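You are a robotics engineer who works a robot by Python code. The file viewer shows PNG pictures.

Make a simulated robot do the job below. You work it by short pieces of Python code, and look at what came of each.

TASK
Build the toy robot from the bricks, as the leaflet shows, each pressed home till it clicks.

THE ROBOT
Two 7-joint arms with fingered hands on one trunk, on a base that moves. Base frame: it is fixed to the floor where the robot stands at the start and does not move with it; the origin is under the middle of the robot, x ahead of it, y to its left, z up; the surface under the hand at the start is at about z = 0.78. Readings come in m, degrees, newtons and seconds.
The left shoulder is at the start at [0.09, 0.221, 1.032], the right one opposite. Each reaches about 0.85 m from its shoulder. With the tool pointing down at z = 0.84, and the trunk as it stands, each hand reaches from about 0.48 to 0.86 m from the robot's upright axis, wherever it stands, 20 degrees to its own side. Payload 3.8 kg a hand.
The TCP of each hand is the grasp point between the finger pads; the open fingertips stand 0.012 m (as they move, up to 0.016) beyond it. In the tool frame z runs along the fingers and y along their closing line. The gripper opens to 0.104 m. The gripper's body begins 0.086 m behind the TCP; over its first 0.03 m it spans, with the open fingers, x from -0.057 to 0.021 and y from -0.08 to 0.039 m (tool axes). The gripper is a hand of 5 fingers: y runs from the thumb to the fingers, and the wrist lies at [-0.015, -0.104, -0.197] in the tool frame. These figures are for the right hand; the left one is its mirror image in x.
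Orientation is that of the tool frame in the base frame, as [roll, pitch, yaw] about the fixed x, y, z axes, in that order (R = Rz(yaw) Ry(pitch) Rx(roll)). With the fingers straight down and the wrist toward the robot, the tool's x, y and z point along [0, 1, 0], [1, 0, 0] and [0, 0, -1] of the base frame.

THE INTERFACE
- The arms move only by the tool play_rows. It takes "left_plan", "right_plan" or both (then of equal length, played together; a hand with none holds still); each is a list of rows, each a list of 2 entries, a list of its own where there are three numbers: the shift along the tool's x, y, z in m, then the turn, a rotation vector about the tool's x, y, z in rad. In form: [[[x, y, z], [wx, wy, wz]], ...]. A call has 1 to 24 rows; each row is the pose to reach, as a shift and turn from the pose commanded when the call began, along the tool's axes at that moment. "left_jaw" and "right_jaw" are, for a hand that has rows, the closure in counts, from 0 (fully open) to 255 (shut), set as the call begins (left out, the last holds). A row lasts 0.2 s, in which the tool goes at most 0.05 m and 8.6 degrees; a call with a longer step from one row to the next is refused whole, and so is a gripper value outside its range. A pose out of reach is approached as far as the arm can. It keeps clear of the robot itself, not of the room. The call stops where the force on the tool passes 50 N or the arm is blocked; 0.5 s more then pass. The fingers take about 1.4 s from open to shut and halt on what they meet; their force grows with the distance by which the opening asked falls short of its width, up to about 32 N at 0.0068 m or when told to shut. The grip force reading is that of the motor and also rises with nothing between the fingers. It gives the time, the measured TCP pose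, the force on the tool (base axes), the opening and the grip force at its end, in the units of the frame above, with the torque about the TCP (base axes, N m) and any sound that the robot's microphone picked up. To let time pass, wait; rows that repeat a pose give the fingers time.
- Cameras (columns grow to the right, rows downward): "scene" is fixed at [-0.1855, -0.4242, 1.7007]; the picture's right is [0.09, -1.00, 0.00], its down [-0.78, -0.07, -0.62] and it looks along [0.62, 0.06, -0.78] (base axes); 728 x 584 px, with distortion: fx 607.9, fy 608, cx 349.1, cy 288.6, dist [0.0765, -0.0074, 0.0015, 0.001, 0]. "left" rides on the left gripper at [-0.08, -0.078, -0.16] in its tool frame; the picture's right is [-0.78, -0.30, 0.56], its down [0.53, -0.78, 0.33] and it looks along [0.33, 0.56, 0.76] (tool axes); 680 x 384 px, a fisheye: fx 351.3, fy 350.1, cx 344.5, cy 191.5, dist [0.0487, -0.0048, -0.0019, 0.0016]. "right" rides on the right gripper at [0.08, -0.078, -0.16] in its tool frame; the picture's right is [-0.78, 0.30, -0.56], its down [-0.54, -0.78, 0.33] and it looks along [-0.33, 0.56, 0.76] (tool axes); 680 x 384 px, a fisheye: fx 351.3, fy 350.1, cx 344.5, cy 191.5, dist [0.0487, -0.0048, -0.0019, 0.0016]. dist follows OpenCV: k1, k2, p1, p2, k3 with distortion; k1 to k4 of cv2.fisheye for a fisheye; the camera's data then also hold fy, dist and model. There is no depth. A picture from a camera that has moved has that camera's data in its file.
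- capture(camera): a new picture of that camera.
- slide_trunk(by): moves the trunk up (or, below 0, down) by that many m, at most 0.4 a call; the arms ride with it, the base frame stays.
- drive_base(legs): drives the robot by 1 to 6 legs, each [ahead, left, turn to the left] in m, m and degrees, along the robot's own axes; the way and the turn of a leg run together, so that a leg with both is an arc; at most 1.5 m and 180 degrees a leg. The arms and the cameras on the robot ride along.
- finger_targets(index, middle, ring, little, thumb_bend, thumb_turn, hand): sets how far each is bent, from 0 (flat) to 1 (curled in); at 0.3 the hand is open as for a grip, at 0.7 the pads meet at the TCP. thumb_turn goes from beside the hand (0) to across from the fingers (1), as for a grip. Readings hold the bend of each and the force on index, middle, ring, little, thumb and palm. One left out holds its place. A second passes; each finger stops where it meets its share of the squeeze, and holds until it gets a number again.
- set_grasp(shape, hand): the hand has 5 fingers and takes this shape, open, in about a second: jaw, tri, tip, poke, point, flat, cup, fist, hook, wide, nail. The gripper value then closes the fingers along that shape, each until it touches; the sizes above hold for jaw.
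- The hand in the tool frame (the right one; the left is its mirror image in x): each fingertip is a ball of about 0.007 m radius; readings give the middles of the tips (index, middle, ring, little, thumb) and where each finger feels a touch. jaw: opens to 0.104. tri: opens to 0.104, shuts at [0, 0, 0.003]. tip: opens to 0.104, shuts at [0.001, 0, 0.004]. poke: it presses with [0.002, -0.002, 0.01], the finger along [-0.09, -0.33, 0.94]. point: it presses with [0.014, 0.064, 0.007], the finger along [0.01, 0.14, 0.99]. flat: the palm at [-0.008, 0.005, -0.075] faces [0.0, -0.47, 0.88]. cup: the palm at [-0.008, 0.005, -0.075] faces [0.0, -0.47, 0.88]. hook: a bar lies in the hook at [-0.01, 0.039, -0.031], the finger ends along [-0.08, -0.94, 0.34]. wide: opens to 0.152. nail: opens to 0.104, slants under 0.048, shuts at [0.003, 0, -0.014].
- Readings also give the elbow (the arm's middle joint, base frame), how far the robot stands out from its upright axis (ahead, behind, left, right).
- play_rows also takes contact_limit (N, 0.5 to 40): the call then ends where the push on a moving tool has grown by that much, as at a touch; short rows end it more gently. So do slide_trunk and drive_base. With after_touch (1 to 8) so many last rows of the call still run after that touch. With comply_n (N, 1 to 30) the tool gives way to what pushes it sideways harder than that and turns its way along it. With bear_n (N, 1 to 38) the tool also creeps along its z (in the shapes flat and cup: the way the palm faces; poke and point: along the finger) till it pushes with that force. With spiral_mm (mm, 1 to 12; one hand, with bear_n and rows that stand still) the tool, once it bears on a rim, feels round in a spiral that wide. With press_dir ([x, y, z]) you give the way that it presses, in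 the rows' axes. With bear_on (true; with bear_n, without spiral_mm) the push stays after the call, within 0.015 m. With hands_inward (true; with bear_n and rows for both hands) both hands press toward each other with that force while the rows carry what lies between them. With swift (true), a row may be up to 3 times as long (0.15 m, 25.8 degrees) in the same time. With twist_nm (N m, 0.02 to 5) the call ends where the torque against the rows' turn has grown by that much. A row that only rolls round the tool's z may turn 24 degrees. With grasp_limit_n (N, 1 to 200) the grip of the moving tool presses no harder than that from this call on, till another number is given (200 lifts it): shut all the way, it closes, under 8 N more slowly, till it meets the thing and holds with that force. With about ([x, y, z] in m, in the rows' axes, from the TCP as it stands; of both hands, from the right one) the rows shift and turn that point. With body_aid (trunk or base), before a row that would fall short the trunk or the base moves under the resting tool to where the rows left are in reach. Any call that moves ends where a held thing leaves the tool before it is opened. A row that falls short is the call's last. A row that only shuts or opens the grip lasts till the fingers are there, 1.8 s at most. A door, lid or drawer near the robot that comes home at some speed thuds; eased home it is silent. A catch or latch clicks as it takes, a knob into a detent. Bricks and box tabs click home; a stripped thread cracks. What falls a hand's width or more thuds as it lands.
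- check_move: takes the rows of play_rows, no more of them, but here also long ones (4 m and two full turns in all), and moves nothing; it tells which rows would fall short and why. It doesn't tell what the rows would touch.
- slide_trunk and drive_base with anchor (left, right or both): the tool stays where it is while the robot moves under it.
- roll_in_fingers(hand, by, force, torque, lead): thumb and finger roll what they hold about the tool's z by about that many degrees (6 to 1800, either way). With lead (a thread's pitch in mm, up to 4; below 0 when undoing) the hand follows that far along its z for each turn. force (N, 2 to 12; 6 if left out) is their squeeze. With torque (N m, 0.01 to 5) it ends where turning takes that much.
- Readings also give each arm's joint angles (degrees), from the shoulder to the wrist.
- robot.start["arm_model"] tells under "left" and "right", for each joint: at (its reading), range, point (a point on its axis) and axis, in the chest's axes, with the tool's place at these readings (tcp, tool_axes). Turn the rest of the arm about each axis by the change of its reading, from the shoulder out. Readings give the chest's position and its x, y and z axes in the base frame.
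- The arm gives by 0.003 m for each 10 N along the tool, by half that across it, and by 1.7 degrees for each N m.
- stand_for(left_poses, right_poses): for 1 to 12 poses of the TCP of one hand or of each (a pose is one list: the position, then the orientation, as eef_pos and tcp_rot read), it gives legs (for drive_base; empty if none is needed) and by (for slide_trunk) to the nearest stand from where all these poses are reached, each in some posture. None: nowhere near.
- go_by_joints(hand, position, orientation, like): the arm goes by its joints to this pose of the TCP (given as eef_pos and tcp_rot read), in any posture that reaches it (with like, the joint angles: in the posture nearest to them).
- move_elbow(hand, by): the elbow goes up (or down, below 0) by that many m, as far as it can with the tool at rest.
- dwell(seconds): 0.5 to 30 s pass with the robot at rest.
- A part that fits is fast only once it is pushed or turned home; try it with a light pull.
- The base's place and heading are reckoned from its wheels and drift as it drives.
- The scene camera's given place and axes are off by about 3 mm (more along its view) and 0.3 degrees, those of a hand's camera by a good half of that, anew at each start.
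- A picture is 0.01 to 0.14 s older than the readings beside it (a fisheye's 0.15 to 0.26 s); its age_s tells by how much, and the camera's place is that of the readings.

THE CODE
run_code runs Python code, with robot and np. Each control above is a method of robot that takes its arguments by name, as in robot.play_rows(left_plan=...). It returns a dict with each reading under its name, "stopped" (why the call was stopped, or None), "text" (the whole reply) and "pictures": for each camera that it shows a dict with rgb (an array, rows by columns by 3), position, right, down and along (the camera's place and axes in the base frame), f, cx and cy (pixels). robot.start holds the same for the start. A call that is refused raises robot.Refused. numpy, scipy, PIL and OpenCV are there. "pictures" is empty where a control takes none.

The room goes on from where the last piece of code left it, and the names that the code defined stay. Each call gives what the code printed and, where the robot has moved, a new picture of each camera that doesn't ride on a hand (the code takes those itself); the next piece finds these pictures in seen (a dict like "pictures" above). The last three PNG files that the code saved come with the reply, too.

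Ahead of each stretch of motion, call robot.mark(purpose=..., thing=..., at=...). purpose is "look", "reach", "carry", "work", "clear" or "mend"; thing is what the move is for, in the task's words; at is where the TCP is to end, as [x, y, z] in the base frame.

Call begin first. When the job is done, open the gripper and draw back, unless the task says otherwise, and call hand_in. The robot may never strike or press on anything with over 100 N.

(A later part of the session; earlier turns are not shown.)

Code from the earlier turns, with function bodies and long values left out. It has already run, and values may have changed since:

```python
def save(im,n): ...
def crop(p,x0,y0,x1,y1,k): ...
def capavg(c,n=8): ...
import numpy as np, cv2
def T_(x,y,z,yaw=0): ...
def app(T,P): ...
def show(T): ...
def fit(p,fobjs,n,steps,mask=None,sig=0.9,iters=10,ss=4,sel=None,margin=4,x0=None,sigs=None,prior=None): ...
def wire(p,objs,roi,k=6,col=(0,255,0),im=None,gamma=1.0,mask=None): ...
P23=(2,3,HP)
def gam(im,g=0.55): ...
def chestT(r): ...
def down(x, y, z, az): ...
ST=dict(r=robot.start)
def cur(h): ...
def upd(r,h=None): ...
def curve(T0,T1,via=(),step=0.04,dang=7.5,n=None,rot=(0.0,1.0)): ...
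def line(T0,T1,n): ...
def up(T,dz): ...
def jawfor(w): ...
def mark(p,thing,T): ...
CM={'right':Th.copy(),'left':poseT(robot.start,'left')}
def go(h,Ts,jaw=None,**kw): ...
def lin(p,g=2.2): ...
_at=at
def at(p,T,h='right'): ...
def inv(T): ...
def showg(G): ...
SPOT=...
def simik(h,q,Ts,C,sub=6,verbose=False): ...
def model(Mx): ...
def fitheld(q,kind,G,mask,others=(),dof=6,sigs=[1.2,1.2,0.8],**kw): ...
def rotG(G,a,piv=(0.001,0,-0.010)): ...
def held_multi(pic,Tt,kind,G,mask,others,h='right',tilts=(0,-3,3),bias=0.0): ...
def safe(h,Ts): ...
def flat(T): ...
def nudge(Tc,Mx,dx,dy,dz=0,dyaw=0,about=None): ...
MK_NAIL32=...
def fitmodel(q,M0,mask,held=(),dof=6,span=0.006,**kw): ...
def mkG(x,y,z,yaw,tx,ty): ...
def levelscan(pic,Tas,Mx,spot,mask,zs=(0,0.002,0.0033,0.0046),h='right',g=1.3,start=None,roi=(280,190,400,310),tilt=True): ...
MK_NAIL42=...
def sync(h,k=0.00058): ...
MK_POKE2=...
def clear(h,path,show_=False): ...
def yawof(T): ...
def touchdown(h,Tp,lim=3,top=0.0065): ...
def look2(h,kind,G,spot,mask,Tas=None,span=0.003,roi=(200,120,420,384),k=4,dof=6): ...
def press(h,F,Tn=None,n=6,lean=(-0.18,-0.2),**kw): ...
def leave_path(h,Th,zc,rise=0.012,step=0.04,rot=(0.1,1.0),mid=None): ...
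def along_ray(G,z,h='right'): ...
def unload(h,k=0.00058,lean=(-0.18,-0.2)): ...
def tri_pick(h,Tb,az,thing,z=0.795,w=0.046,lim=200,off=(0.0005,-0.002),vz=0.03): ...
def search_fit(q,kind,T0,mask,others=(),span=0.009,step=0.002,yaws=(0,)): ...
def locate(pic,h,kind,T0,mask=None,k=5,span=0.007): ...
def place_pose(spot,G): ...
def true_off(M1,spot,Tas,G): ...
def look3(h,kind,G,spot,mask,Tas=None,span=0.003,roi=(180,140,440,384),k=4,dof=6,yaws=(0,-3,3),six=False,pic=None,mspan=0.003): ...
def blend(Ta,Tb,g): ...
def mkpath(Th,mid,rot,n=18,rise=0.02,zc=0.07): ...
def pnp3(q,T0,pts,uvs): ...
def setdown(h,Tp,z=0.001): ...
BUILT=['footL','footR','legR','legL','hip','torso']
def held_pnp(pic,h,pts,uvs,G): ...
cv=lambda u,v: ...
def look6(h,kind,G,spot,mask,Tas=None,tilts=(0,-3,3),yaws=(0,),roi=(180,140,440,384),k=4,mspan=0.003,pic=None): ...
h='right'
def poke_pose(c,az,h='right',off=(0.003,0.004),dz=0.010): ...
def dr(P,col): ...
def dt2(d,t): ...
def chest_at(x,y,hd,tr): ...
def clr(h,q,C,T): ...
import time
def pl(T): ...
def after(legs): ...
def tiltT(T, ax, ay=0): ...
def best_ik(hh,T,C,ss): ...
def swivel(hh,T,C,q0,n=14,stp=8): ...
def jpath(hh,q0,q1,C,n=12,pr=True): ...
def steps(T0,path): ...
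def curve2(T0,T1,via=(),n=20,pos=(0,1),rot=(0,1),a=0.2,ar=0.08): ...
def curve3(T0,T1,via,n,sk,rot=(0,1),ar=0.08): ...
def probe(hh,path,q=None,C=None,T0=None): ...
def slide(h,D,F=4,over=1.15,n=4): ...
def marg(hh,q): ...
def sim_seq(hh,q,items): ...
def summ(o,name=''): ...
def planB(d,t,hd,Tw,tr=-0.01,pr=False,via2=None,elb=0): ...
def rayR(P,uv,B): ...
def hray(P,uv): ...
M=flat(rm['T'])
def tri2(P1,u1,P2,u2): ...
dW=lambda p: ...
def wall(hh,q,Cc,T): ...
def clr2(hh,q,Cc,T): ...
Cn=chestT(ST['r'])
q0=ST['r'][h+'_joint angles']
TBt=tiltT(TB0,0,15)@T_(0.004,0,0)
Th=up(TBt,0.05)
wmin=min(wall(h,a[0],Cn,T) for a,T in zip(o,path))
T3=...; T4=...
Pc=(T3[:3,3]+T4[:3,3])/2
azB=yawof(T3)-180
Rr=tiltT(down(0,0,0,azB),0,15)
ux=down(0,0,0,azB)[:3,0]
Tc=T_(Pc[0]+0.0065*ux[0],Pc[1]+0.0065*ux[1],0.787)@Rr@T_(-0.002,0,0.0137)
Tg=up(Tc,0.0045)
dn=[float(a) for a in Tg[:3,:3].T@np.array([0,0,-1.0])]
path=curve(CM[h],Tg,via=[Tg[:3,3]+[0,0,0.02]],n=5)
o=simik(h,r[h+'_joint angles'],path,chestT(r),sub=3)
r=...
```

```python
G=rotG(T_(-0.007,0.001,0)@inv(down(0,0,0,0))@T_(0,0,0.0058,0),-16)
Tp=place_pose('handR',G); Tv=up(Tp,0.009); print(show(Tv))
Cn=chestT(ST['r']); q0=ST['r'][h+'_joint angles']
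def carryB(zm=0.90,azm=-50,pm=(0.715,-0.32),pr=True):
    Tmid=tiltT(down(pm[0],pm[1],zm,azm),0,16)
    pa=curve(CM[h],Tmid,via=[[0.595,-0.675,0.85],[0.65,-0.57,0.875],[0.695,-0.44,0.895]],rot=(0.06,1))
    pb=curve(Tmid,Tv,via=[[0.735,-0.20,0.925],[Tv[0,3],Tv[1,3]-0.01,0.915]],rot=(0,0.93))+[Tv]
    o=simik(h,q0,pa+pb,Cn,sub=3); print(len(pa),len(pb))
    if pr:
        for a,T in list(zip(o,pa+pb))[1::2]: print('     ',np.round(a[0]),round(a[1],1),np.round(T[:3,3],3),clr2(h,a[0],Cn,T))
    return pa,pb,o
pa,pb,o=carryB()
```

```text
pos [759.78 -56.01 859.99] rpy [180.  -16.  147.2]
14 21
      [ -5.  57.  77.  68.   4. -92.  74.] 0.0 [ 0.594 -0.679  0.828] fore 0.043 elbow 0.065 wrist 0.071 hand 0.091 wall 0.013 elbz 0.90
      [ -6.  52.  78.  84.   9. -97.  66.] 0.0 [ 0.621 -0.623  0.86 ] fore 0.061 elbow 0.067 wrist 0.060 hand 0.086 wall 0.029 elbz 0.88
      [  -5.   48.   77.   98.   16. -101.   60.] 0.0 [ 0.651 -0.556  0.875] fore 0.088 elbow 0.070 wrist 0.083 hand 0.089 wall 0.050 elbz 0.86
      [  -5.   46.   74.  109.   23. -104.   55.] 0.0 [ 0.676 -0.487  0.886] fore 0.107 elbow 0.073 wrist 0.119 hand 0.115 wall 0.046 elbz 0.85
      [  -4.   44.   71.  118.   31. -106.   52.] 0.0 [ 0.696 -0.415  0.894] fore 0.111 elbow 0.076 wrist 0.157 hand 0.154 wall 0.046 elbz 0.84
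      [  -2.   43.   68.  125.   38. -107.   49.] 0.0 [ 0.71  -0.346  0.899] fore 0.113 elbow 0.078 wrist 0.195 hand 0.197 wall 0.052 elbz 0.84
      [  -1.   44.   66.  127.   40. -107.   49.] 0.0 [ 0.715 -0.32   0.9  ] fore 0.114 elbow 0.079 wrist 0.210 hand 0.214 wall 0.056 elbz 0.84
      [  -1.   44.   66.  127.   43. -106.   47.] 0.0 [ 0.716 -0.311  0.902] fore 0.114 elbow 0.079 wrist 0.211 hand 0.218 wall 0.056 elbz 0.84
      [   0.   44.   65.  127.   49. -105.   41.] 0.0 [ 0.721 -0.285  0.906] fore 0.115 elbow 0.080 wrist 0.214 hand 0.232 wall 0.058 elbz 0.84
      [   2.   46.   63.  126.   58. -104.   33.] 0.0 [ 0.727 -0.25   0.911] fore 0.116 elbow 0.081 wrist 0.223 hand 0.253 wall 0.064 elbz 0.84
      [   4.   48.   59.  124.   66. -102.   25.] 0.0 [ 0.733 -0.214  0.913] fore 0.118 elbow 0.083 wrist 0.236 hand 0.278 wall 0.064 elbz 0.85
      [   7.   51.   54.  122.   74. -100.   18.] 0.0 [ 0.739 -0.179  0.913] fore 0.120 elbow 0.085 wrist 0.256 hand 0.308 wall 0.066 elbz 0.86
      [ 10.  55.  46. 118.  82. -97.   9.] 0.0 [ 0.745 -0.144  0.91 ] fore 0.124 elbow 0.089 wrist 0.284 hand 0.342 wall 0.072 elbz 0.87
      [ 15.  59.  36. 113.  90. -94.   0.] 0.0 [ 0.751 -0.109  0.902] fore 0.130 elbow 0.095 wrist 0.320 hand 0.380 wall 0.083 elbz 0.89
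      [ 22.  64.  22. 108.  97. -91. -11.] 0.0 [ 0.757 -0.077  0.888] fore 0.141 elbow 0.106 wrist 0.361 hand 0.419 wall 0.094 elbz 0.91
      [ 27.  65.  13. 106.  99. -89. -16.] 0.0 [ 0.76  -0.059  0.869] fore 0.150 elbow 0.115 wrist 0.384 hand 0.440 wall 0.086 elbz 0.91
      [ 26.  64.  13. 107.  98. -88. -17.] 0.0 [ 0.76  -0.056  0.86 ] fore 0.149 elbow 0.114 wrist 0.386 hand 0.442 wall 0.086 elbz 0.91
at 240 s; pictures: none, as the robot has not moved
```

```python
def carryB(zm,azm,pm,tl,rot1=(0.06,1),pr=False,zz=(0.85,0.875,0.895),q=None):
    Tmid=tiltT(down(pm[0],pm[1],zm,azm),0,tl)
    pa=curve(CM[h],Tmid,via=[[0.595,-0.675,zz[0]],[0.655,-0.57,zz[1]],[(0.68+pm[0])/2,-0.44,zz[2]]],rot=rot1)
    pb=curve(Tmid,Tv,via=[[0.76,-0.20,max(zm,0.925)],[Tv[0,3],Tv[1,3]-0.01,0.915]],rot=(0,0.93))+[Tv]
    o=simik(h,q0 if q is None else q,pa+pb,Cn,sub=3); ez=[a[2][3][2] for a in o]
    fo=min(float(clr2(h,a[0],Cn,T).split()[1]) for a,T in zip(o,pa+pb)); wl=min(wall(h,a[0],Cn,T) for a,T in list(zip(o,pa+pb))[3:])
    print(zm,azm,pm,tl,len(pa),len(pb),'elbow min %.3f mid %.3f end %.3f fore %.3f wall %.3f'%(min(ez),ez[len(pa)-1],ez[-1],fo,wl),np.round(o[-1][0]),round(max(a[1] for a in o),1))
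    if pr:
        for a,T in list(zip(o,pa+pb))[1::2]: print('     ',np.round(a[0]),round(a[1],1),np.round(T[:3,3],3),clr2(h,a[0],Cn,T))
    return pa,pb,o
for zm,zz in [(0.90,(0.85,0.875,0.895)),(0.94,(0.86,0.90,0.93)),(0.87,(0.84,0.85,0.86))]:
    for azm in (-35,-60):
        for tl in (0,8):
            carryB(zm,azm,(0.745,-0.29),tl,zz=zz)
```

```text
0.9 -35 (0.745, -0.29) 0 16 18 elbow min 0.869 mid 0.889 end 0.947 fore 0.039 wall 0.020 [ 20.  73.  12. 107. 106. -80. -18.] 0.0
0.9 -35 (0.745, -0.29) 8 16 18 elbow min 0.859 mid 0.867 end 0.929 fore 0.039 wall 0.022 [ 23.  69.  12. 107. 102. -83. -18.] 0.0
0.9 -60 (0.745, -0.29) 0 15 23 elbow min 0.878 mid 0.936 end 0.997 fore 0.039 wall 0.015 [  6.  84.  19. 107. 115. -71. -22.] 0.0
0.9 -60 (0.745, -0.29) 8 15 23 elbow min 0.868 mid 0.881 end 0.900 fore 0.039 wall 0.018 [ 27.  62.  13. 107.  97. -90. -16.] 0.0
0.94 -35 (0.745, -0.29) 0 16 18 elbow min 0.883 mid 0.915 end 0.966 fore 0.039 wall 0.020 [ 17.  78.  12. 107. 109. -76. -20.] 0.0
0.94 -35 (0.745, -0.29) 8 16 18 elbow min 0.876 mid 0.892 end 0.941 fore 0.039 wall 0.023 [ 21.  72.  12. 107. 105. -81. -18.] 0.0
0.94 -60 (0.745, -0.29) 0 15 23 elbow min 0.891 mid 0.979 end 1.015 fore 0.039 wall 0.015 [-22.  87.  44. 107. 119. -67. -24.] 0.0
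0.94 -60 (0.745, -0.29) 8 15 23 elbow min 0.884 mid 0.933 end 0.998 fore 0.039 wall 0.019 [  5.  84.  20. 107. 115. -70. -22.] 0.0
0.87 -35 (0.745, -0.29) 0 16 18 elbow min 0.856 mid 0.873 end 0.941 fore 0.039 wall 0.019 [ 21.  72.  12. 107. 105. -81. -18.] 0.0
0.87 -35 (0.745, -0.29) 8 16 18 elbow min 0.845 mid 0.852 end 0.929 fore 0.039 wall 0.022 [ 23.  69.  12. 107. 102. -84. -17.] 0.0
0.87 -60 (0.745, -0.29) 0 14 23 elbow min 0.865 mid 0.898 end 0.918 fore 0.040 wall 0.015 [ 24.  67.  12. 107. 100. -86. -17.] 0.0
0.87 -60 (0.745, -0.29) 8 14 23 elbow min 0.852 mid 0.862 end 0.896 fore 0.040 wall 0.019 [ 27.  61.  13. 107.  96. -91. -16.] 0.0
at 240 s; pictures: none, as the robot has not moved
```

```python
pa,pb,o=carryB(0.94,-37,(0.74,-0.285),0,zz=(0.86,0.90,0.93),pr=True)
mark('carry','second yellow 2x3 plate',Tp)
if safe(h,pa):
    r=go(h,pa,jaw=255,grasp_limit_n=6); print(r[h+'_joint angles'],r[h+'_elbow'],r[h+'_touch'])
    pic=capavg(h,4)
    G=held_multi(pic,CM[h],P23,G,MK_NAIL32,[],tilts=(0,-4,-8,4))
    q=at(pic,CM[h],h); save(wire(q,[(P23,CM[h]@G)],(280,190,400,310),8,gamma=0.5),'a.png')
```

```text
0.94 -37 (0.74, -0.285) 0 16 19 elbow min 0.884 mid 0.914 end 0.960 fore 0.039 wall 0.020 [ 18.  76.  12. 107. 108. -77. -19.] 0.0
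      [ -5.  57.  78.  66.   4. -91.  74.] 0.0 [ 0.592 -0.684  0.827] fore 0.041 elbow 0.065 wrist 0.071 hand 0.092 wall 0.012 elbz 0.90
      [ -6.  56.  79.  79.   8. -97.  65.] 0.0 [ 0.615 -0.639  0.868] fore 0.057 elbow 0.065 wrist 0.065 hand 0.088 wall 0.020 elbz 0.89
      [  -7.   54.   77.   92.   14. -102.   58.] 0.0 [ 0.647 -0.577  0.893] fore 0.085 elbow 0.065 wrist 0.093 hand 0.089 wall 0.031 elbz 0.88
      [  -7.   54.   74.  102.   21. -106.   52.] 0.0 [ 0.677 -0.512  0.911] fore 0.101 elbow 0.066 wrist 0.136 hand 0.120 wall 0.035 elbz 0.88
      [  -6.   55.   70.  110.   28. -110.   49.] 0.0 [ 0.702 -0.443  0.924] fore 0.101 elbow 0.066 wrist 0.182 hand 0.163 wall 0.028 elbz 0.89
      [  -5.   58.   66.  117.   36. -112.   46.] 0.0 [ 0.721 -0.372  0.933] fore 0.102 elbow 0.067 wrist 0.229 hand 0.212 wall 0.029 elbz 0.89
      [  -3.   61.   60.  121.   44. -112.   46.] 0.0 [ 0.735 -0.308  0.938] fore 0.104 elbow 0.069 wrist 0.272 hand 0.262 wall 0.036 elbz 0.91
      [  -2.   63.   58.  122.   48. -112.   46.] 0.0 [ 0.74  -0.285  0.94 ] fore 0.105 elbow 0.070 wrist 0.288 hand 0.281 wall 0.039 elbz 0.91
      [  -1.   63.   58.  122.   50. -111.   44.] 0.0 [ 0.742 -0.275  0.94 ] fore 0.106 elbow 0.071 wrist 0.288 hand 0.286 wall 0.040 elbz 0.91
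      [   0.   63.   57.  122.   57. -107.   38.] 0.0 [ 0.747 -0.247  0.938] fore 0.107 elbow 0.072 wrist 0.290 hand 0.299 wall 0.046 elbz 0.91
      [   2.   63.   54.  121.   66. -103.   30.] 0.0 [ 0.752 -0.212  0.935] fore 0.109 elbow 0.074 wrist 0.294 hand 0.318 wall 0.049 elbz 0.91
      [  4.  64.  50. 119.  74. -98.  22.] 0.0 [ 0.755 -0.177  0.929] fore 0.112 elbow 0.077 wrist 0.302 hand 0.339 wall 0.054 elbz 0.91
      [  6.  66.  45. 117.  83. -94.  13.] 0.0 [ 0.757 -0.142  0.921] fore 0.115 elbow 0.080 wrist 0.316 hand 0.363 wall 0.063 elbz 0.92
      [  9.  69.  37. 113.  92. -88.   3.] 0.0 [ 0.759 -0.109  0.909] fore 0.120 elbow 0.085 wrist 0.336 hand 0.391 wall 0.077 elbz 0.93
      [ 13.  73.  25. 109. 102. -83. -10.] 0.0 [ 0.76  -0.078  0.891] fore 0.126 elbow 0.091 wrist 0.363 hand 0.420 wall 0.094 elbz 0.95
      [ 19.  77.  13. 106. 109. -78. -19.] 0.0 [ 0.76  -0.059  0.869] fore 0.132 elbow 0.097 wrist 0.384 hand 0.440 wall 0.085 elbz 0.96
      [ 18.  76.  12. 107. 108. -77. -19.] 0.0 [ 0.76  -0.056  0.86 ] fore 0.132 elbow 0.097 wrist 0.386 hand 0.442 wall 0.086 elbz 0.96
t=243.7 stop=None right: pos [ 738.  -285.4  938.9] rot [179.9, 0.2, 53.1] F [0.7, -0.2, 0.6] M [0.0, 0.04, 0.0] open 0.0262 grip 2.4 ff [3.4, 0.1, 0.1, 0.1, 3.4, 0.0]
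   > right joints allow a turn about the tool's z of: [20.0, -130.0]
[-6.4, 63.7, 61.5, 122.2, 49.1, -110.6, 46.7] [0.4143, -0.3272, 0.9226] [[-0.0006, 0.0139, -0.0102], None, None, None, [-0.0012, -0.0174, -0.0078]]
  g1.3 in tool [-10.15   3.92  -2.71] yaw -91.86 tilt about tool x -6.29, about tool y -21.08 1.277
  g2.2 in tool [-8.95  2.44 -5.62] yaw -91.98 tilt about tool x -5.27, about tool y -22.38 0.817
at 244 s; pictures: scene, a.png
```

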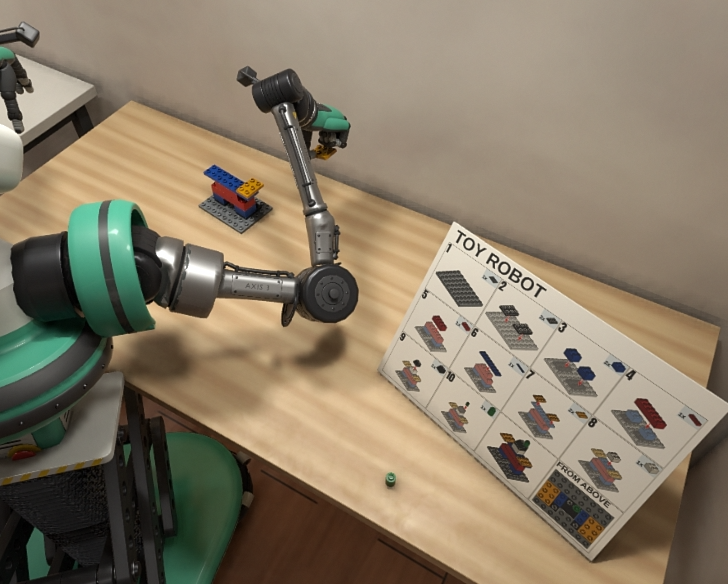

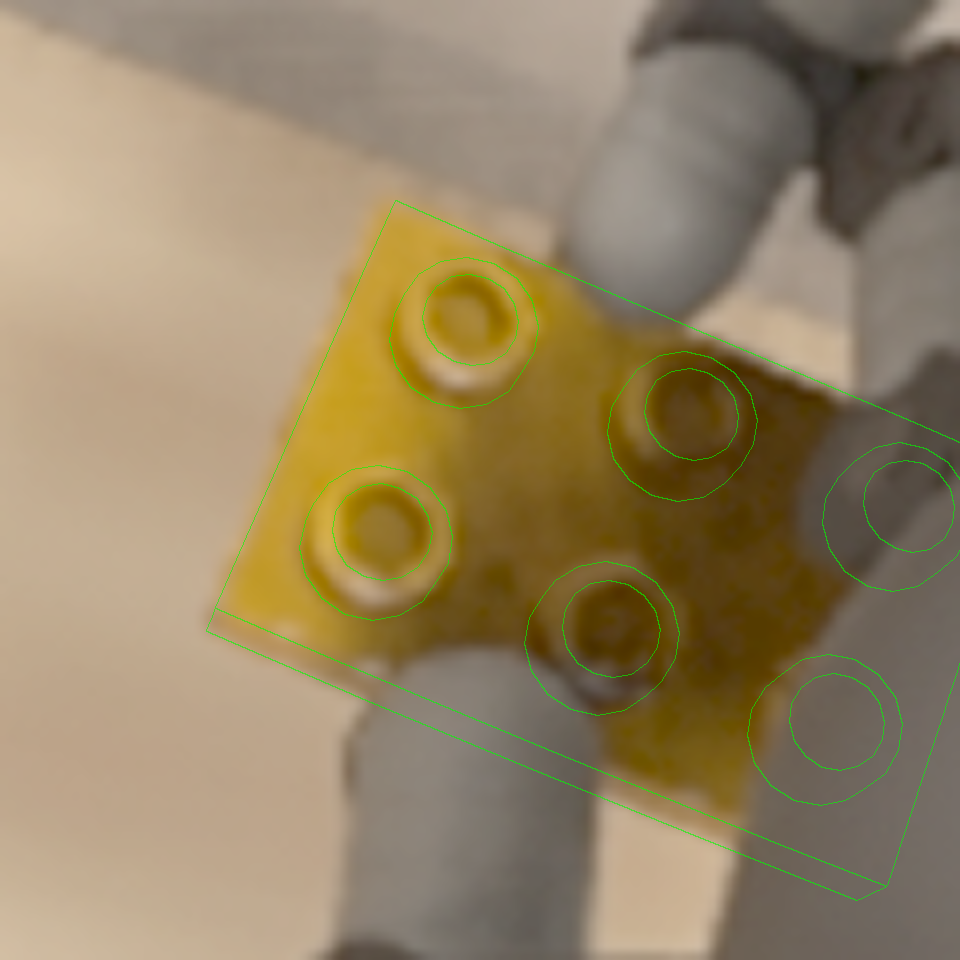

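```python
for g in (1.0,1.6,2.6):
    rr=fitheld(lin(_at(pic,CM[h],h),g),P23,G,MK_NAIL32,others=[]); print(g,showg(rr['G']),round(rr['cost'],3))
print(showg(mkG(-8.7,1.9,-6.5,-92,-4.5,-22)))
G=mkG(-8.7,1.9,-6.5,-92,-4.5,-22)
Tp=place_pose('handR',G); Tv=up(Tp,0.011); print(show(Tv))
pb=curve(CM[h],Tv,via=[[0.755,-0.20,0.94],[Tv[0,3],Tv[1,3]-0.012,0.92]],rot=(0,0.9))+[Tv]
o=probe(h,pb); print('elbow min',min(a[2][3][2] for a in o),'wall',min(wall(h,a[0],Cn,T) for a,T in zip(o,pb)))
# lowest corner of the plate and thumb over the model
for T in pb[-9:]:
    Pm=inv(M)@T@G; cs=app(Pm,np.array([[sx*0.016,sy*0.024,0] for sx in(-1,1) for sy in (-1,1)])); print(np.round(Pm[:3,3]*1000),round(cs[:,2].min()*1000),np.round(app(inv(M)@T,[0,-0.05,-0.035])*1000))
```

```text
1.0 in tool [-9.78  3.28 -3.67] yaw -91.62 tilt about tool x -4.94, about tool y -21.40 1.462
1.6 in tool [-9.2   2.61 -5.36] yaw -92.06 tilt about tool x -5.61, about tool y -22.67 1.1
2.6 in tool [-8.52  2.14 -6.06] yaw -91.85 tilt about tool x -5.07, about tool y -21.59 0.664
in tool [-8.7  1.9 -6.5] yaw -92.00 tilt about tool x -4.50, about tool y -22.00
pos [758.34 -56.91 865.03] rpy [-175.15  -21.93  147.39]
(np.float64(0.017), np.float64(7.1)) max j2 98.0 min j6 -110.0 [ -4.  98.  21. 100. 131. -69. -27.] short 0.0
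elbow min 0.920825343878236 wall 0.03969130325438998
[-10. -40. 139.] 136 [-54. -21. 175.]
[  4. -33. 133.] 130 [-42. -20. 168.]
[ 18. -25. 125.] 123 [-30. -19. 160.]
[ 31. -18. 115.] 115 [-18. -19. 150.]
[ 41. -13. 105.] 105 [ -8. -17. 138.]
[46. -9. 95.] 95 [ -3. -14. 129.]
[48. -8. 89.] 89 [ -1. -13. 123.]
[48. -8. 87.] 87 [ -1. -12. 121.]
[48. -8. 87.] 87 [ -1. -12. 121.]
at 244 s; pictures: none, as the robot has not moved
```

```python
mark('carry','second yellow 2x3 plate',Tp)
if clear(h,pb):
    r=go(h,pb); print(r[h+'_joint angles'],r[h+'_elbow'],r[h+'_touch'])
    pic,M1,G2=look6(h,P23,G,'handR',MK_NAIL32,mspan=0.005)
```

```text
20 rows; leaflet 0.062 table 0.071 short 0.0 end q [ -4.  98.  21. 100. 131. -69. -27.]
t=248.2 stop=None right: pos [756.8 -55.9 865.9] rot [-175.6, -21.9, 147.5] F [-0.2, 0.4, -0.6] M [0.03, 0.01, 0.02] open 0.0263 grip 2.9 ff [3.0, 0.1, 0.0, 0.1, 3.1, 0.0]
   > right joints allow a turn about the tool's z of: [190.0, -90.0]
[-0.1, 96.8, 17.7, 101.0, 130.3, -69.2, -26.9] [0.4866, -0.325, 1.053] [[0.0003, 0.0139, -0.0095], None, None, None, [-0.0013, -0.0172, -0.0076]]
base pos [740.33 -95.14 778.08] rpy [ 0.    0.   57.55] 15.6
  g1.3 in tool [-6.43 -0.44 -9.37] yaw -89.91 tilt about tool x -2.26, about tool y -21.13 1.325
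  g2.2 in tool [-6.49 -0.34 -9.24] yaw -89.91 tilt about tool x -2.43, about tool y -21.09 1.254
true offset pos [-6.11  3.85 17.97] rpy [0.91 2.07 1.71]
at 248 s; pictures: scene, a.png
```

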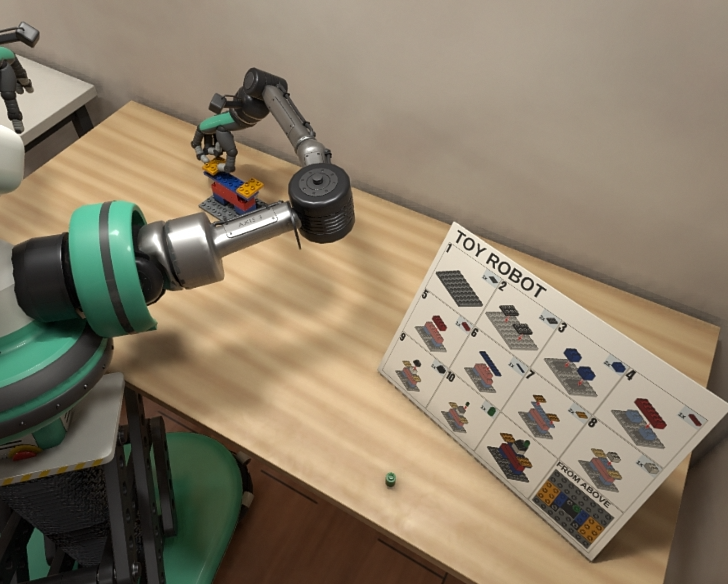

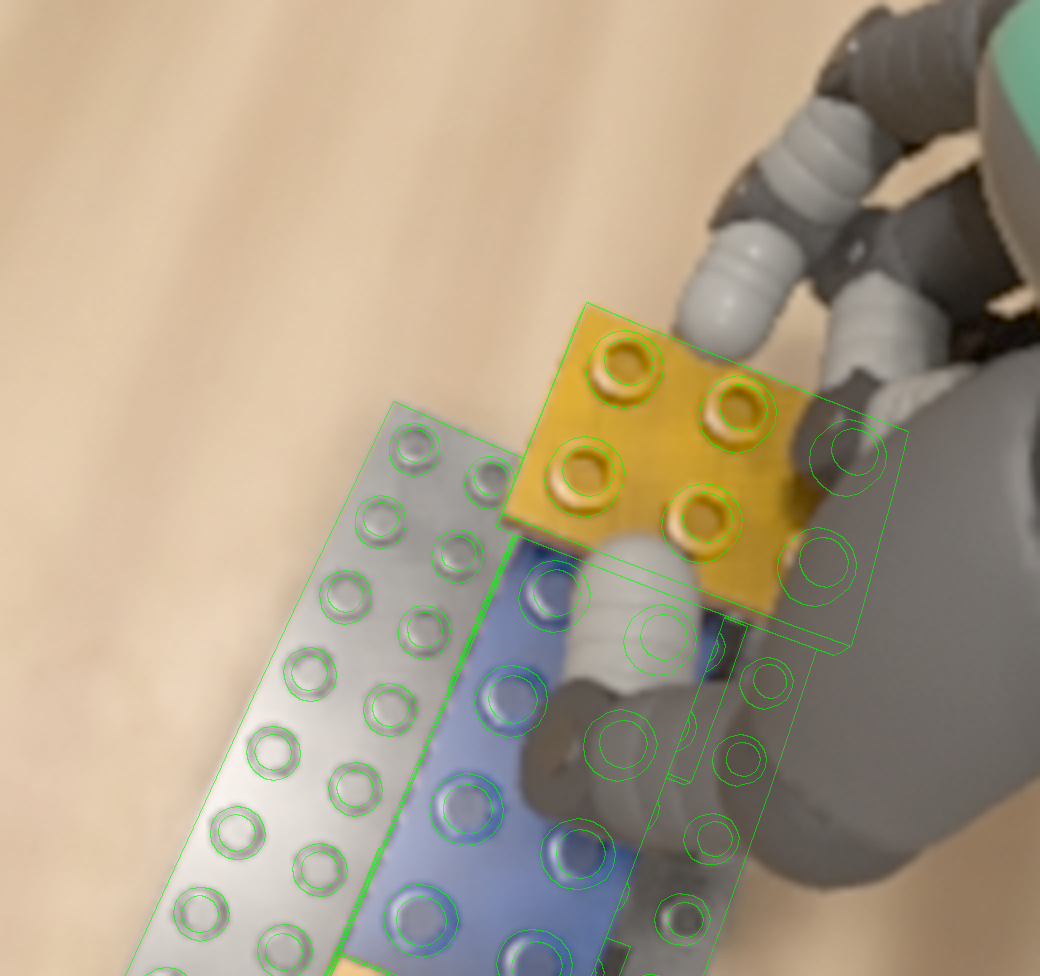

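```python
pic=capavg(h,6); Tas=CM[h].copy(); Tas[2,3]=cur(h)[2,3]
def fit_top(pic,Tas,M0,held,mask,names,g=1.3,dof=4):
    qq=lin(_at(pic,Tas,h),g); idx=[1+BUILT.index(n) if n!='base' else 0 for n in names]
    f=lambda x:model(T_(x[0],x[1],x[3] if dof==4 else 0)@M0@T_(0,0,0,np.degrees(x[2])))+list(held)
    rr=fit(qq,f,dof,[2e-4,2e-4,0.004,2e-4][:dof],mask=mask,sel=idx,sigs=[1.2,1.2,.8],smin=10,margin=3); return rr['objs'][0][1],rr['cost']
M0=flat(M1)
for g in (1.0,1.3,2.2):
    for names in (['sh','handL'],['base'],['base','sh','handL']):
        T,c=fit_top(pic,Tas,M0,[(P23,Tas@G2)],MK_NAIL32,names,g); print(g,names,show(T),round(c,2))
for g in (1.0,1.3,1.8,2.6):
    rr=fitheld(lin(_at(pic,Tas,h),g),P23,along_ray(G2,0.0012) if False else G2,MK_NAIL32,others=model(M1)); print(g,showg(rr['G']),round(rr['cost'],3))
save(cv2.resize(gam(pic['rgb'],0.8)[190:310,280:400],None,fx=8,fy=8,interpolation=cv2.INTER_CUBIC),'b.png')
```

```text
1.0 ['sh', 'handL'] pos [740.8  -95.16 778.02] rpy [ 0.    0.   57.19] 1.35
1.0 ['base'] pos [740.33 -95.2  778.51] rpy [ 0.    0.   57.41] 2.07
1.0 ['base', 'sh', 'handL'] pos [740.45 -95.11 778.32] rpy [ 0.   0.  57.5] 1.85
1.3 ['sh', 'handL'] pos [740.74 -95.07 778.52] rpy [ 0.    0.   57.29] 1.32
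1.3 ['base'] pos [740.3  -95.13 778.4 ] rpy [ 0.    0.   57.54] 2.22
1.3 ['base', 'sh', 'handL'] pos [740.4  -95.17 777.98] rpy [ 0.    0.   57.42] 1.94
2.2 ['sh', 'handL'] pos [740.72 -95.12 778.75] rpy [ 0.    0.   57.25] 1.04
2.2 ['base'] pos [740.29 -95.25 778.33] rpy [ 0.   0.  57.4] 2.3
2.2 ['base', 'sh', 'handL'] pos [740.33 -95.17 778.09] rpy [ 0.    0.   57.48] 1.91
1.0 in tool [-6.83  0.12 -8.63] yaw -89.69 tilt about tool x -3.14, about tool y -21.28 1.342
1.3 in tool [-6.46 -0.4  -9.28] yaw -89.92 tilt about tool x -2.33, about tool y -21.10 1.348
1.8 in tool [-6.42 -0.44 -9.38] yaw -89.88 tilt about tool x -2.21, about tool y -21.07 1.31
2.6 in tool [-6.46 -0.36 -9.22] yaw -89.88 tilt about tool x -2.36, about tool y -20.86 1.207
at 248 s; pictures: b.png
```

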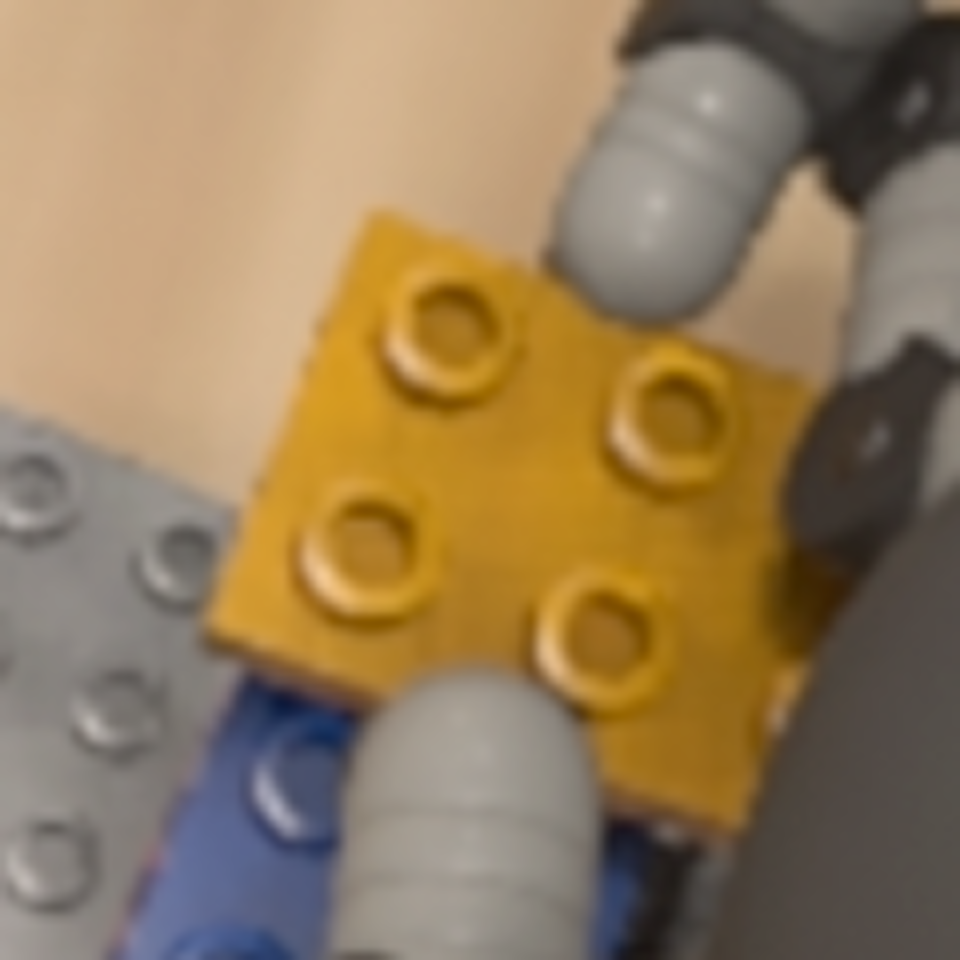

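```python
M=T_(0.7406,-0.09512,0.7785,57.3); G=along_ray(G2,-0.0084); G=G@T_(0,0,0,0.0); print(showg(G))
CM[h][2,3]=cur(h)[2,3]-0.0003
Tp=place_pose('handR',G); print(show(Tp))
path=line(CM[h],up(Tp,0.009),3)+[up(Tp,0.007),up(Tp,0.005),up(Tp,0.0035),up(Tp,0.0022),up(Tp,0.0022),up(Tp,0.0022)]
r=go(h,path,contact_limit=3.5)
if r['stopped']: CM[h]=Tp.copy(); sync(h); time.sleep(0.3)
print('above home by',round((r[h+'_eef_pos'][2]-Tp[2,3])*1000,1),r[h+'_touch'])
def look_plate(spot,M0,G,names=('sh','handL')):
    pic,M1,G2=look6(h,P23,G,spot,MK_NAIL32)
    Tas=CM[h].copy(); Tas[2,3]=cur(h)[2,3]
    Mt,c=fit_top(pic,Tas,flat(M1),[(P23,Tas@G2)],MK_NAIL32,list(names)); print('top',show(Mt))
    import shutil; shutil.copy('a.png','b.png')
    o=levelscan(pic,Tas,Mt,spot,MK_NAIL32,zs=(0.002,0.0033,0.0046),start=Tas@G2,roi=(285,195,385,295))
    return pic,Mt,G2
pic,M1,G2=look_plate('handR',M,G)
```

```text
in tool [-6.99  0.11 -8.4 ] yaw -89.91 tilt about tool x -2.43, about tool y -21.09
pos [765.33 -53.79 849.21] rpy [-177.4   -21.07  146.27]
t=250.2 stop=stopped in row 8 (right hand): the force on the tool changed by as much as was asked; the commanded pose now lies on the row's line, as far along as the tool got right: pos [764.5 -53.  854.2] rot [-177.4, -21.2, 146.6] F [-0.1, -0.5, 0.4] M [0.02, -0.02, 0.0] open 0.0265 grip 3.5 ff [4.9, 0.0, 0.1, 0.0, 5.4, 0.1]
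   > right joints allow a turn about the tool's z of: [200.0, -100.0]
   > stopped in row 8 (right hand): the force on the tool changed by as much as was asked; the commanded pose now lies on the row's line, as far along as the tool got
   !! commanded pose uncertain
above home by 5.0 [[-0.0006, 0.0149, -0.0083], None, None, None, [-0.0011, -0.017, -0.009]]
base pos [741.19 -93.45 778.19] rpy [ 0.    0.   56.94] 14.8
  g1.3 in tool [-6.34  0.6  -9.15] yaw -90.34 tilt about tool x -2.74, about tool y -21.34 1.448
  g2.2 in tool [-6.48  0.75 -9.1 ] yaw -90.46 tilt about tool x -3.11, about tool y -21.97 1.326
true offset pos [-1.    0.11  6.11] rpy [-0.87 -0.69 -0.14]
top pos [741.17 -93.48 777.87] rpy [ 0.   0.  56.7]
pos [0.82 0.12 2.  ] rpy [0.   0.   0.28] cost 1.558
pos [0.3  0.24 3.3 ] rpy [0.   0.   0.19] cost 1.504
pos [-0.23  0.34  4.6 ] rpy [0.   0.   0.18] cost 1.46
at 250 s; pictures: scene, b.png, a.png
```

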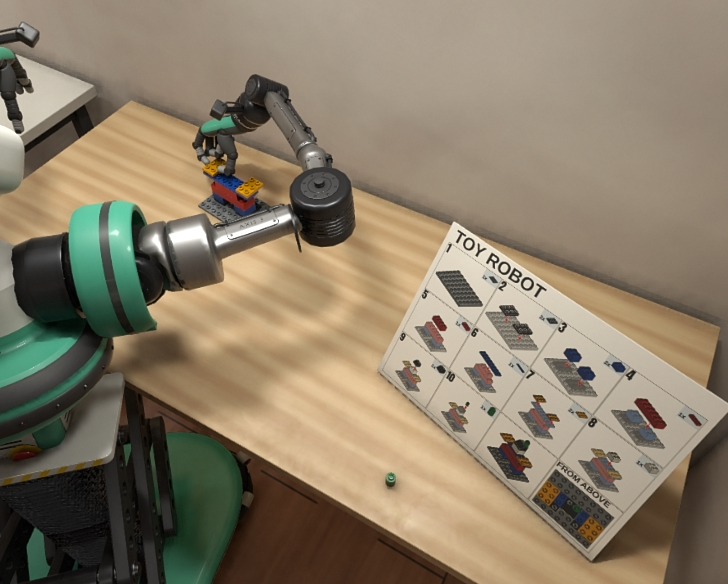

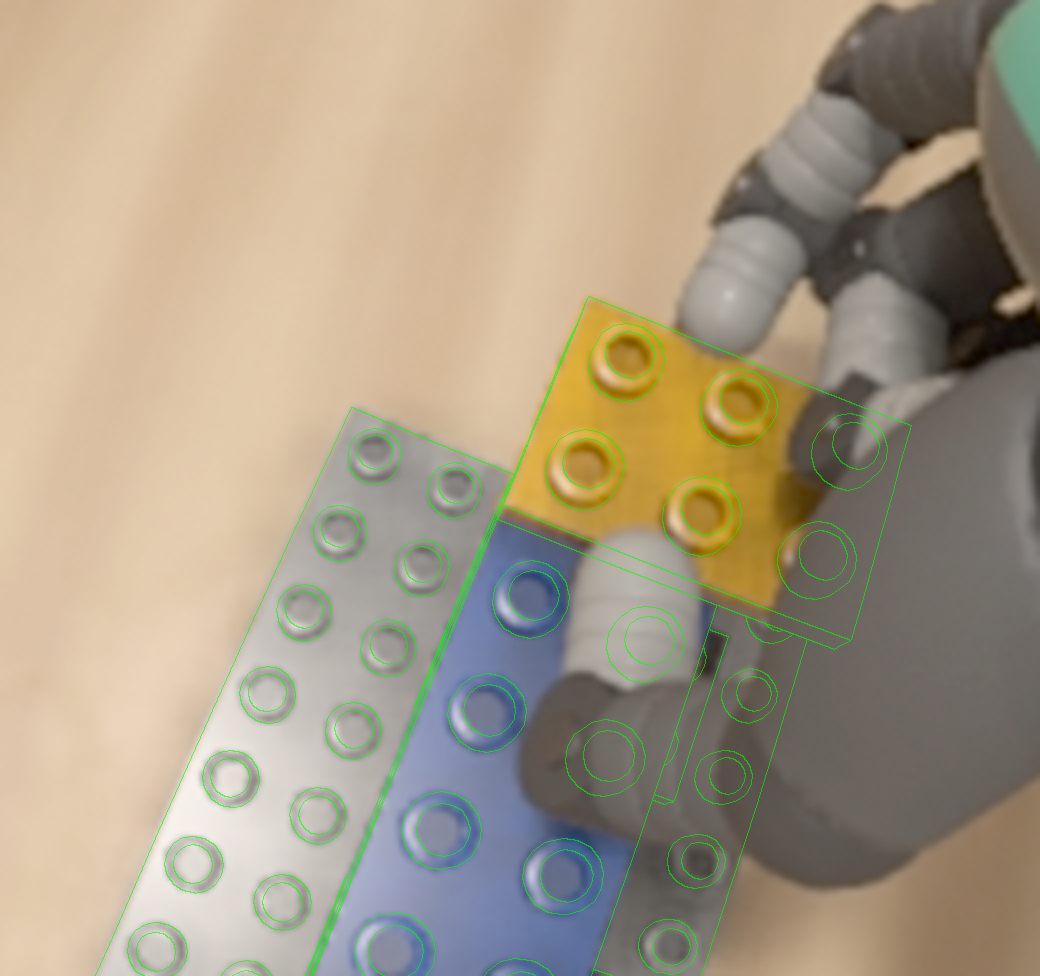

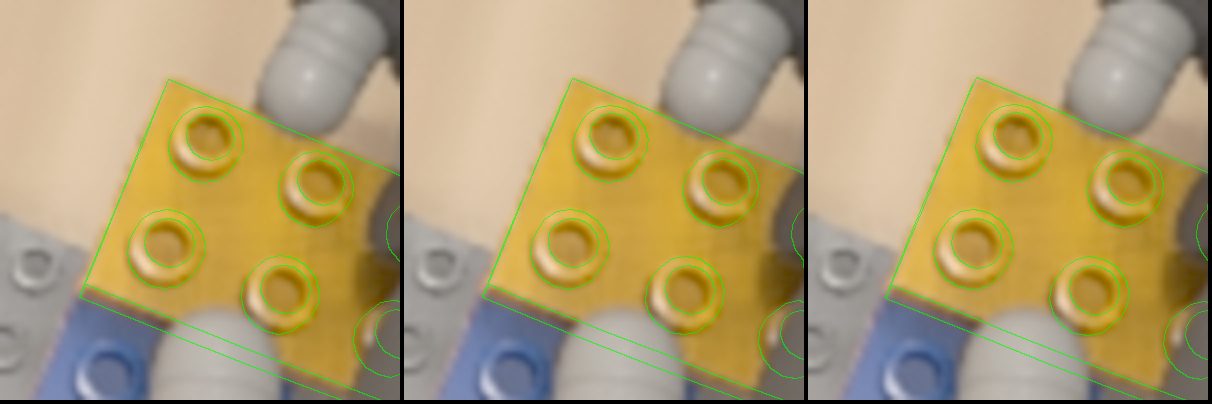

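```python
M=flat(M1); G=G2
Tn=nudge(CM[h],M,0.0,-0.0004)
d=CM[h][:3,:3].T@np.array([0,0,-1.0])
r=go(h,line(CM[h],Tn,2)+[Tn,Tn,Tn],bear_n=3,press_dir=[float(a) for a in d]); CM[h]=Tn.copy(); sync(h); print(r[h+'_touch'])
pic,M1,G2=look_plate('handR',M,G)
```

```text
t=251.7 stop=None right: pos [764.8 -53.2 853.9] rot [-177.5, -21.1, 146.5] F [0.2, -1.0, 3.0] M [0.0, -0.04, 0.0] open 0.0259 grip 6.3 ff [7.5, 0.0, 0.0, 0.0, 8.7, 0.0]
   > right joints allow a turn about the tool's z of: [200.0, -100.0]
   !! commanded pose uncertain
[[-0.0015, 0.0148, -0.0088], None, None, None, [0.0002, -0.0172, -0.0082]]
base pos [741.4  -93.61 778.05] rpy [ 0.    0.   56.86] 16.3
  g1.3 in tool [-6.3   0.69 -9.17] yaw -90.45 tilt about tool x -2.31, about tool y -21.59 1.457
  g2.2 in tool [-6.36  0.78 -9.16] yaw -90.45 tilt about tool x -2.55, about tool y -21.89 1.383
true offset pos [-0.93  0.13  6.05] rpy [-0.8  -0.13 -0.06]
top pos [741.43 -93.55 778.16] rpy [ 0.   0.  56.7]
pos [0.63 0.09 2.  ] rpy [0.   0.   0.11] cost 1.507
pos [0.17 0.19 3.3 ] rpy [0.   0.   0.25] cost 1.475
pos [-0.42  0.32  4.6 ] rpy [ 0.    0.   -0.05] cost 1.456
at 252 s; pictures: scene, b.png, a.png
```

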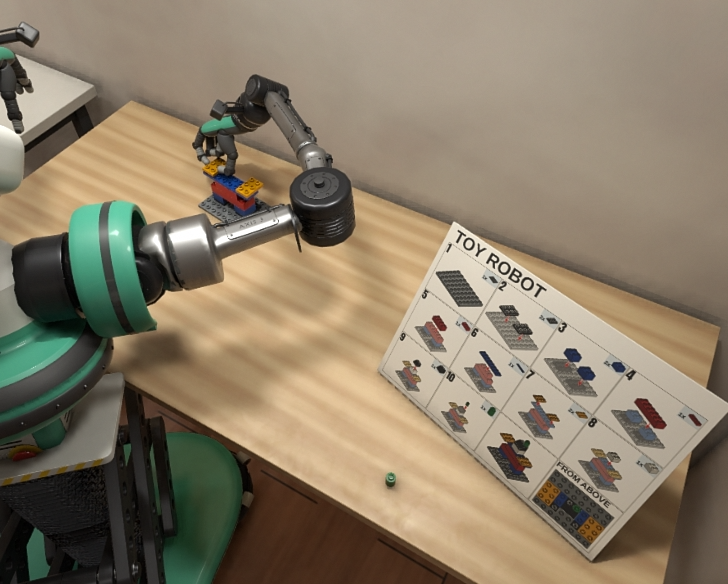

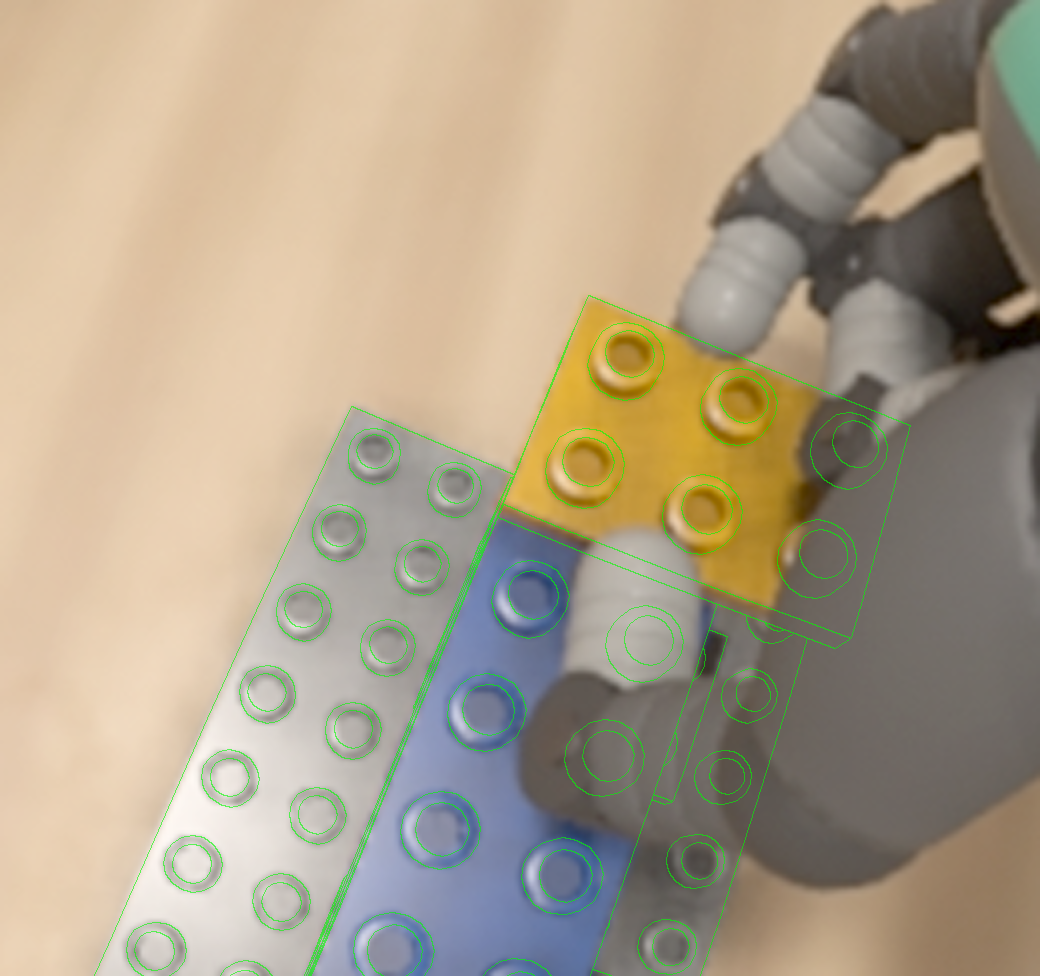

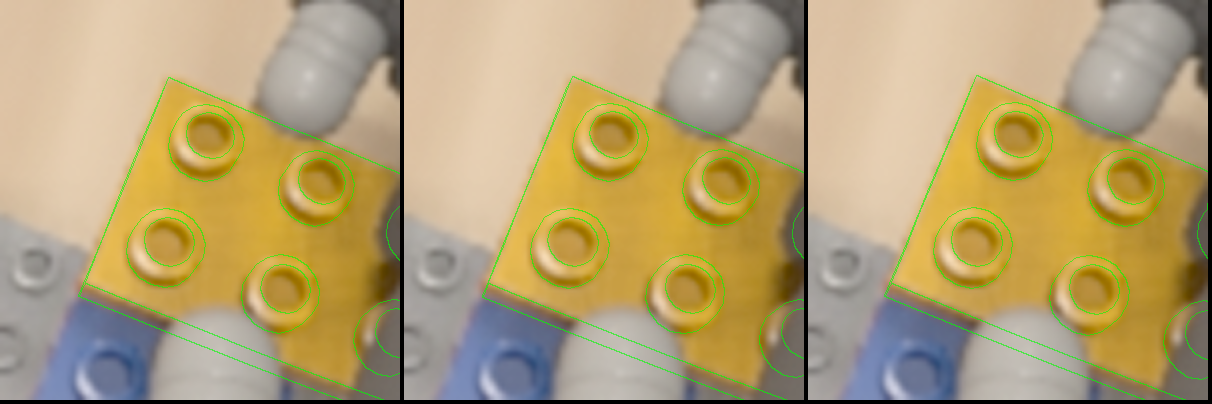

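```python
M=flat(M1); M[2,3]=0.7788; G=G2
c=app(M@SPOT['handR'],[0,0.008,0.0064+0.0033]); az=yawof(M)
Tp=poke_pose(c,az,off=(0.003,0.001)); Th=up(Tp,0.021)
print(show(Th))
mark('clear','second yellow 2x3 plate',Th)
r=go(h,[up(CM[h],0.0014)],jaw=jawfor(0.042))
path=[up(CM[h],0.004)]+curve(up(CM[h],0.004),Th,via=[CM[h][:3,3]+[0,0,0.03]],n=5,rot=(0.1,1))
if clear(h,path):
    r=go(h,path)
    r=upd(robot.set_grasp(shape='poke',hand=h),h); print(r[h+'_joint angles'])
    time.sleep(0.3); pic=capavg(h,3); Tas=CM[h].copy(); Tas[2,3]=cur(h)[2,3]
    q=at(pic,Tas,h)
    rm=fitmodel(q,M,MK_POKE2,held=[(P23,M@SPOT['handR']@T_(0,0,0.0033))],span=0.003,dof=4); print(show(rm['T']),rm['rms'])
    o=levelscan(pic,Tas,rm['T'],'handR',MK_POKE2,zs=(0.002,0.0033,0.0046),roi=(260,190,380,310))
    save(wire(q,model(rm['T'])+[(P23,rm['T']@SPOT['handR']@T_(0,0,0.0033))],(160,160,420,384),4,gamma=0.6),'b.png')
```

```text
pos [769.74 -55.92 896.3 ] rpy [180.    0.  146.7]
t=252.4 stop=None right: pos [765.4 -55.1 855. ] rot [-177.4, -21.1, 146.4] F [0.3, 0.4, -0.9] M [-0.02, 0.03, -0.04] open 0.029 grip 0.1 ff [0.0, 0.0, 0.0, 0.0, 0.0, 0.0]
   > right joints allow a turn about the tool's z of: [200.0, -100.0]
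6 rows; leaflet 0.090 table 0.132 short 0.0 end q [  8.  81.  27. 116.  99. -74. -16.]
t=254.9 stop=None right: pos [768.5 -57.3 896.5] rot [179.9, -0.2, 146.8] F [-1.2, 0.6, 0.5] M [0.02, -0.02, 0.01] open 0.0423 grip 0.0 ff [0.1, 0.1, 0.1, 0.0, 0.0, 0.1]
   > right joints allow a turn about the tool's z of: [190.0, -160.0]
t=256.5 stop=None right: pos [768.7 -57.4 896.1] rot [179.9, -0.2, 146.8] F [-0.6, 0.1, 0.4] M [-0.01, -0.02, 0.01] open 0.0 grip 0.0 ff [0.0, 0.1, 0.0, 0.0, 0.0, 0.0]
[8.7, 80.3, 26.9, 115.7, 99.3, -74.7, -15.9]
pos [742.38 -93.46 778.12] rpy [ 0.    0.   56.71] 5.40491563670188
pos [ 0.94 -0.13  2.  ] rpy [0.   0.   0.21] cost 1.414
pos [0.51 0.36 3.3 ] rpy [0.   0.   0.48] cost 1.396
pos [0.08 0.85 4.6 ] rpy [0.   0.   0.68] cost 1.415
at 256 s; pictures: scene, a.png, b.png
```

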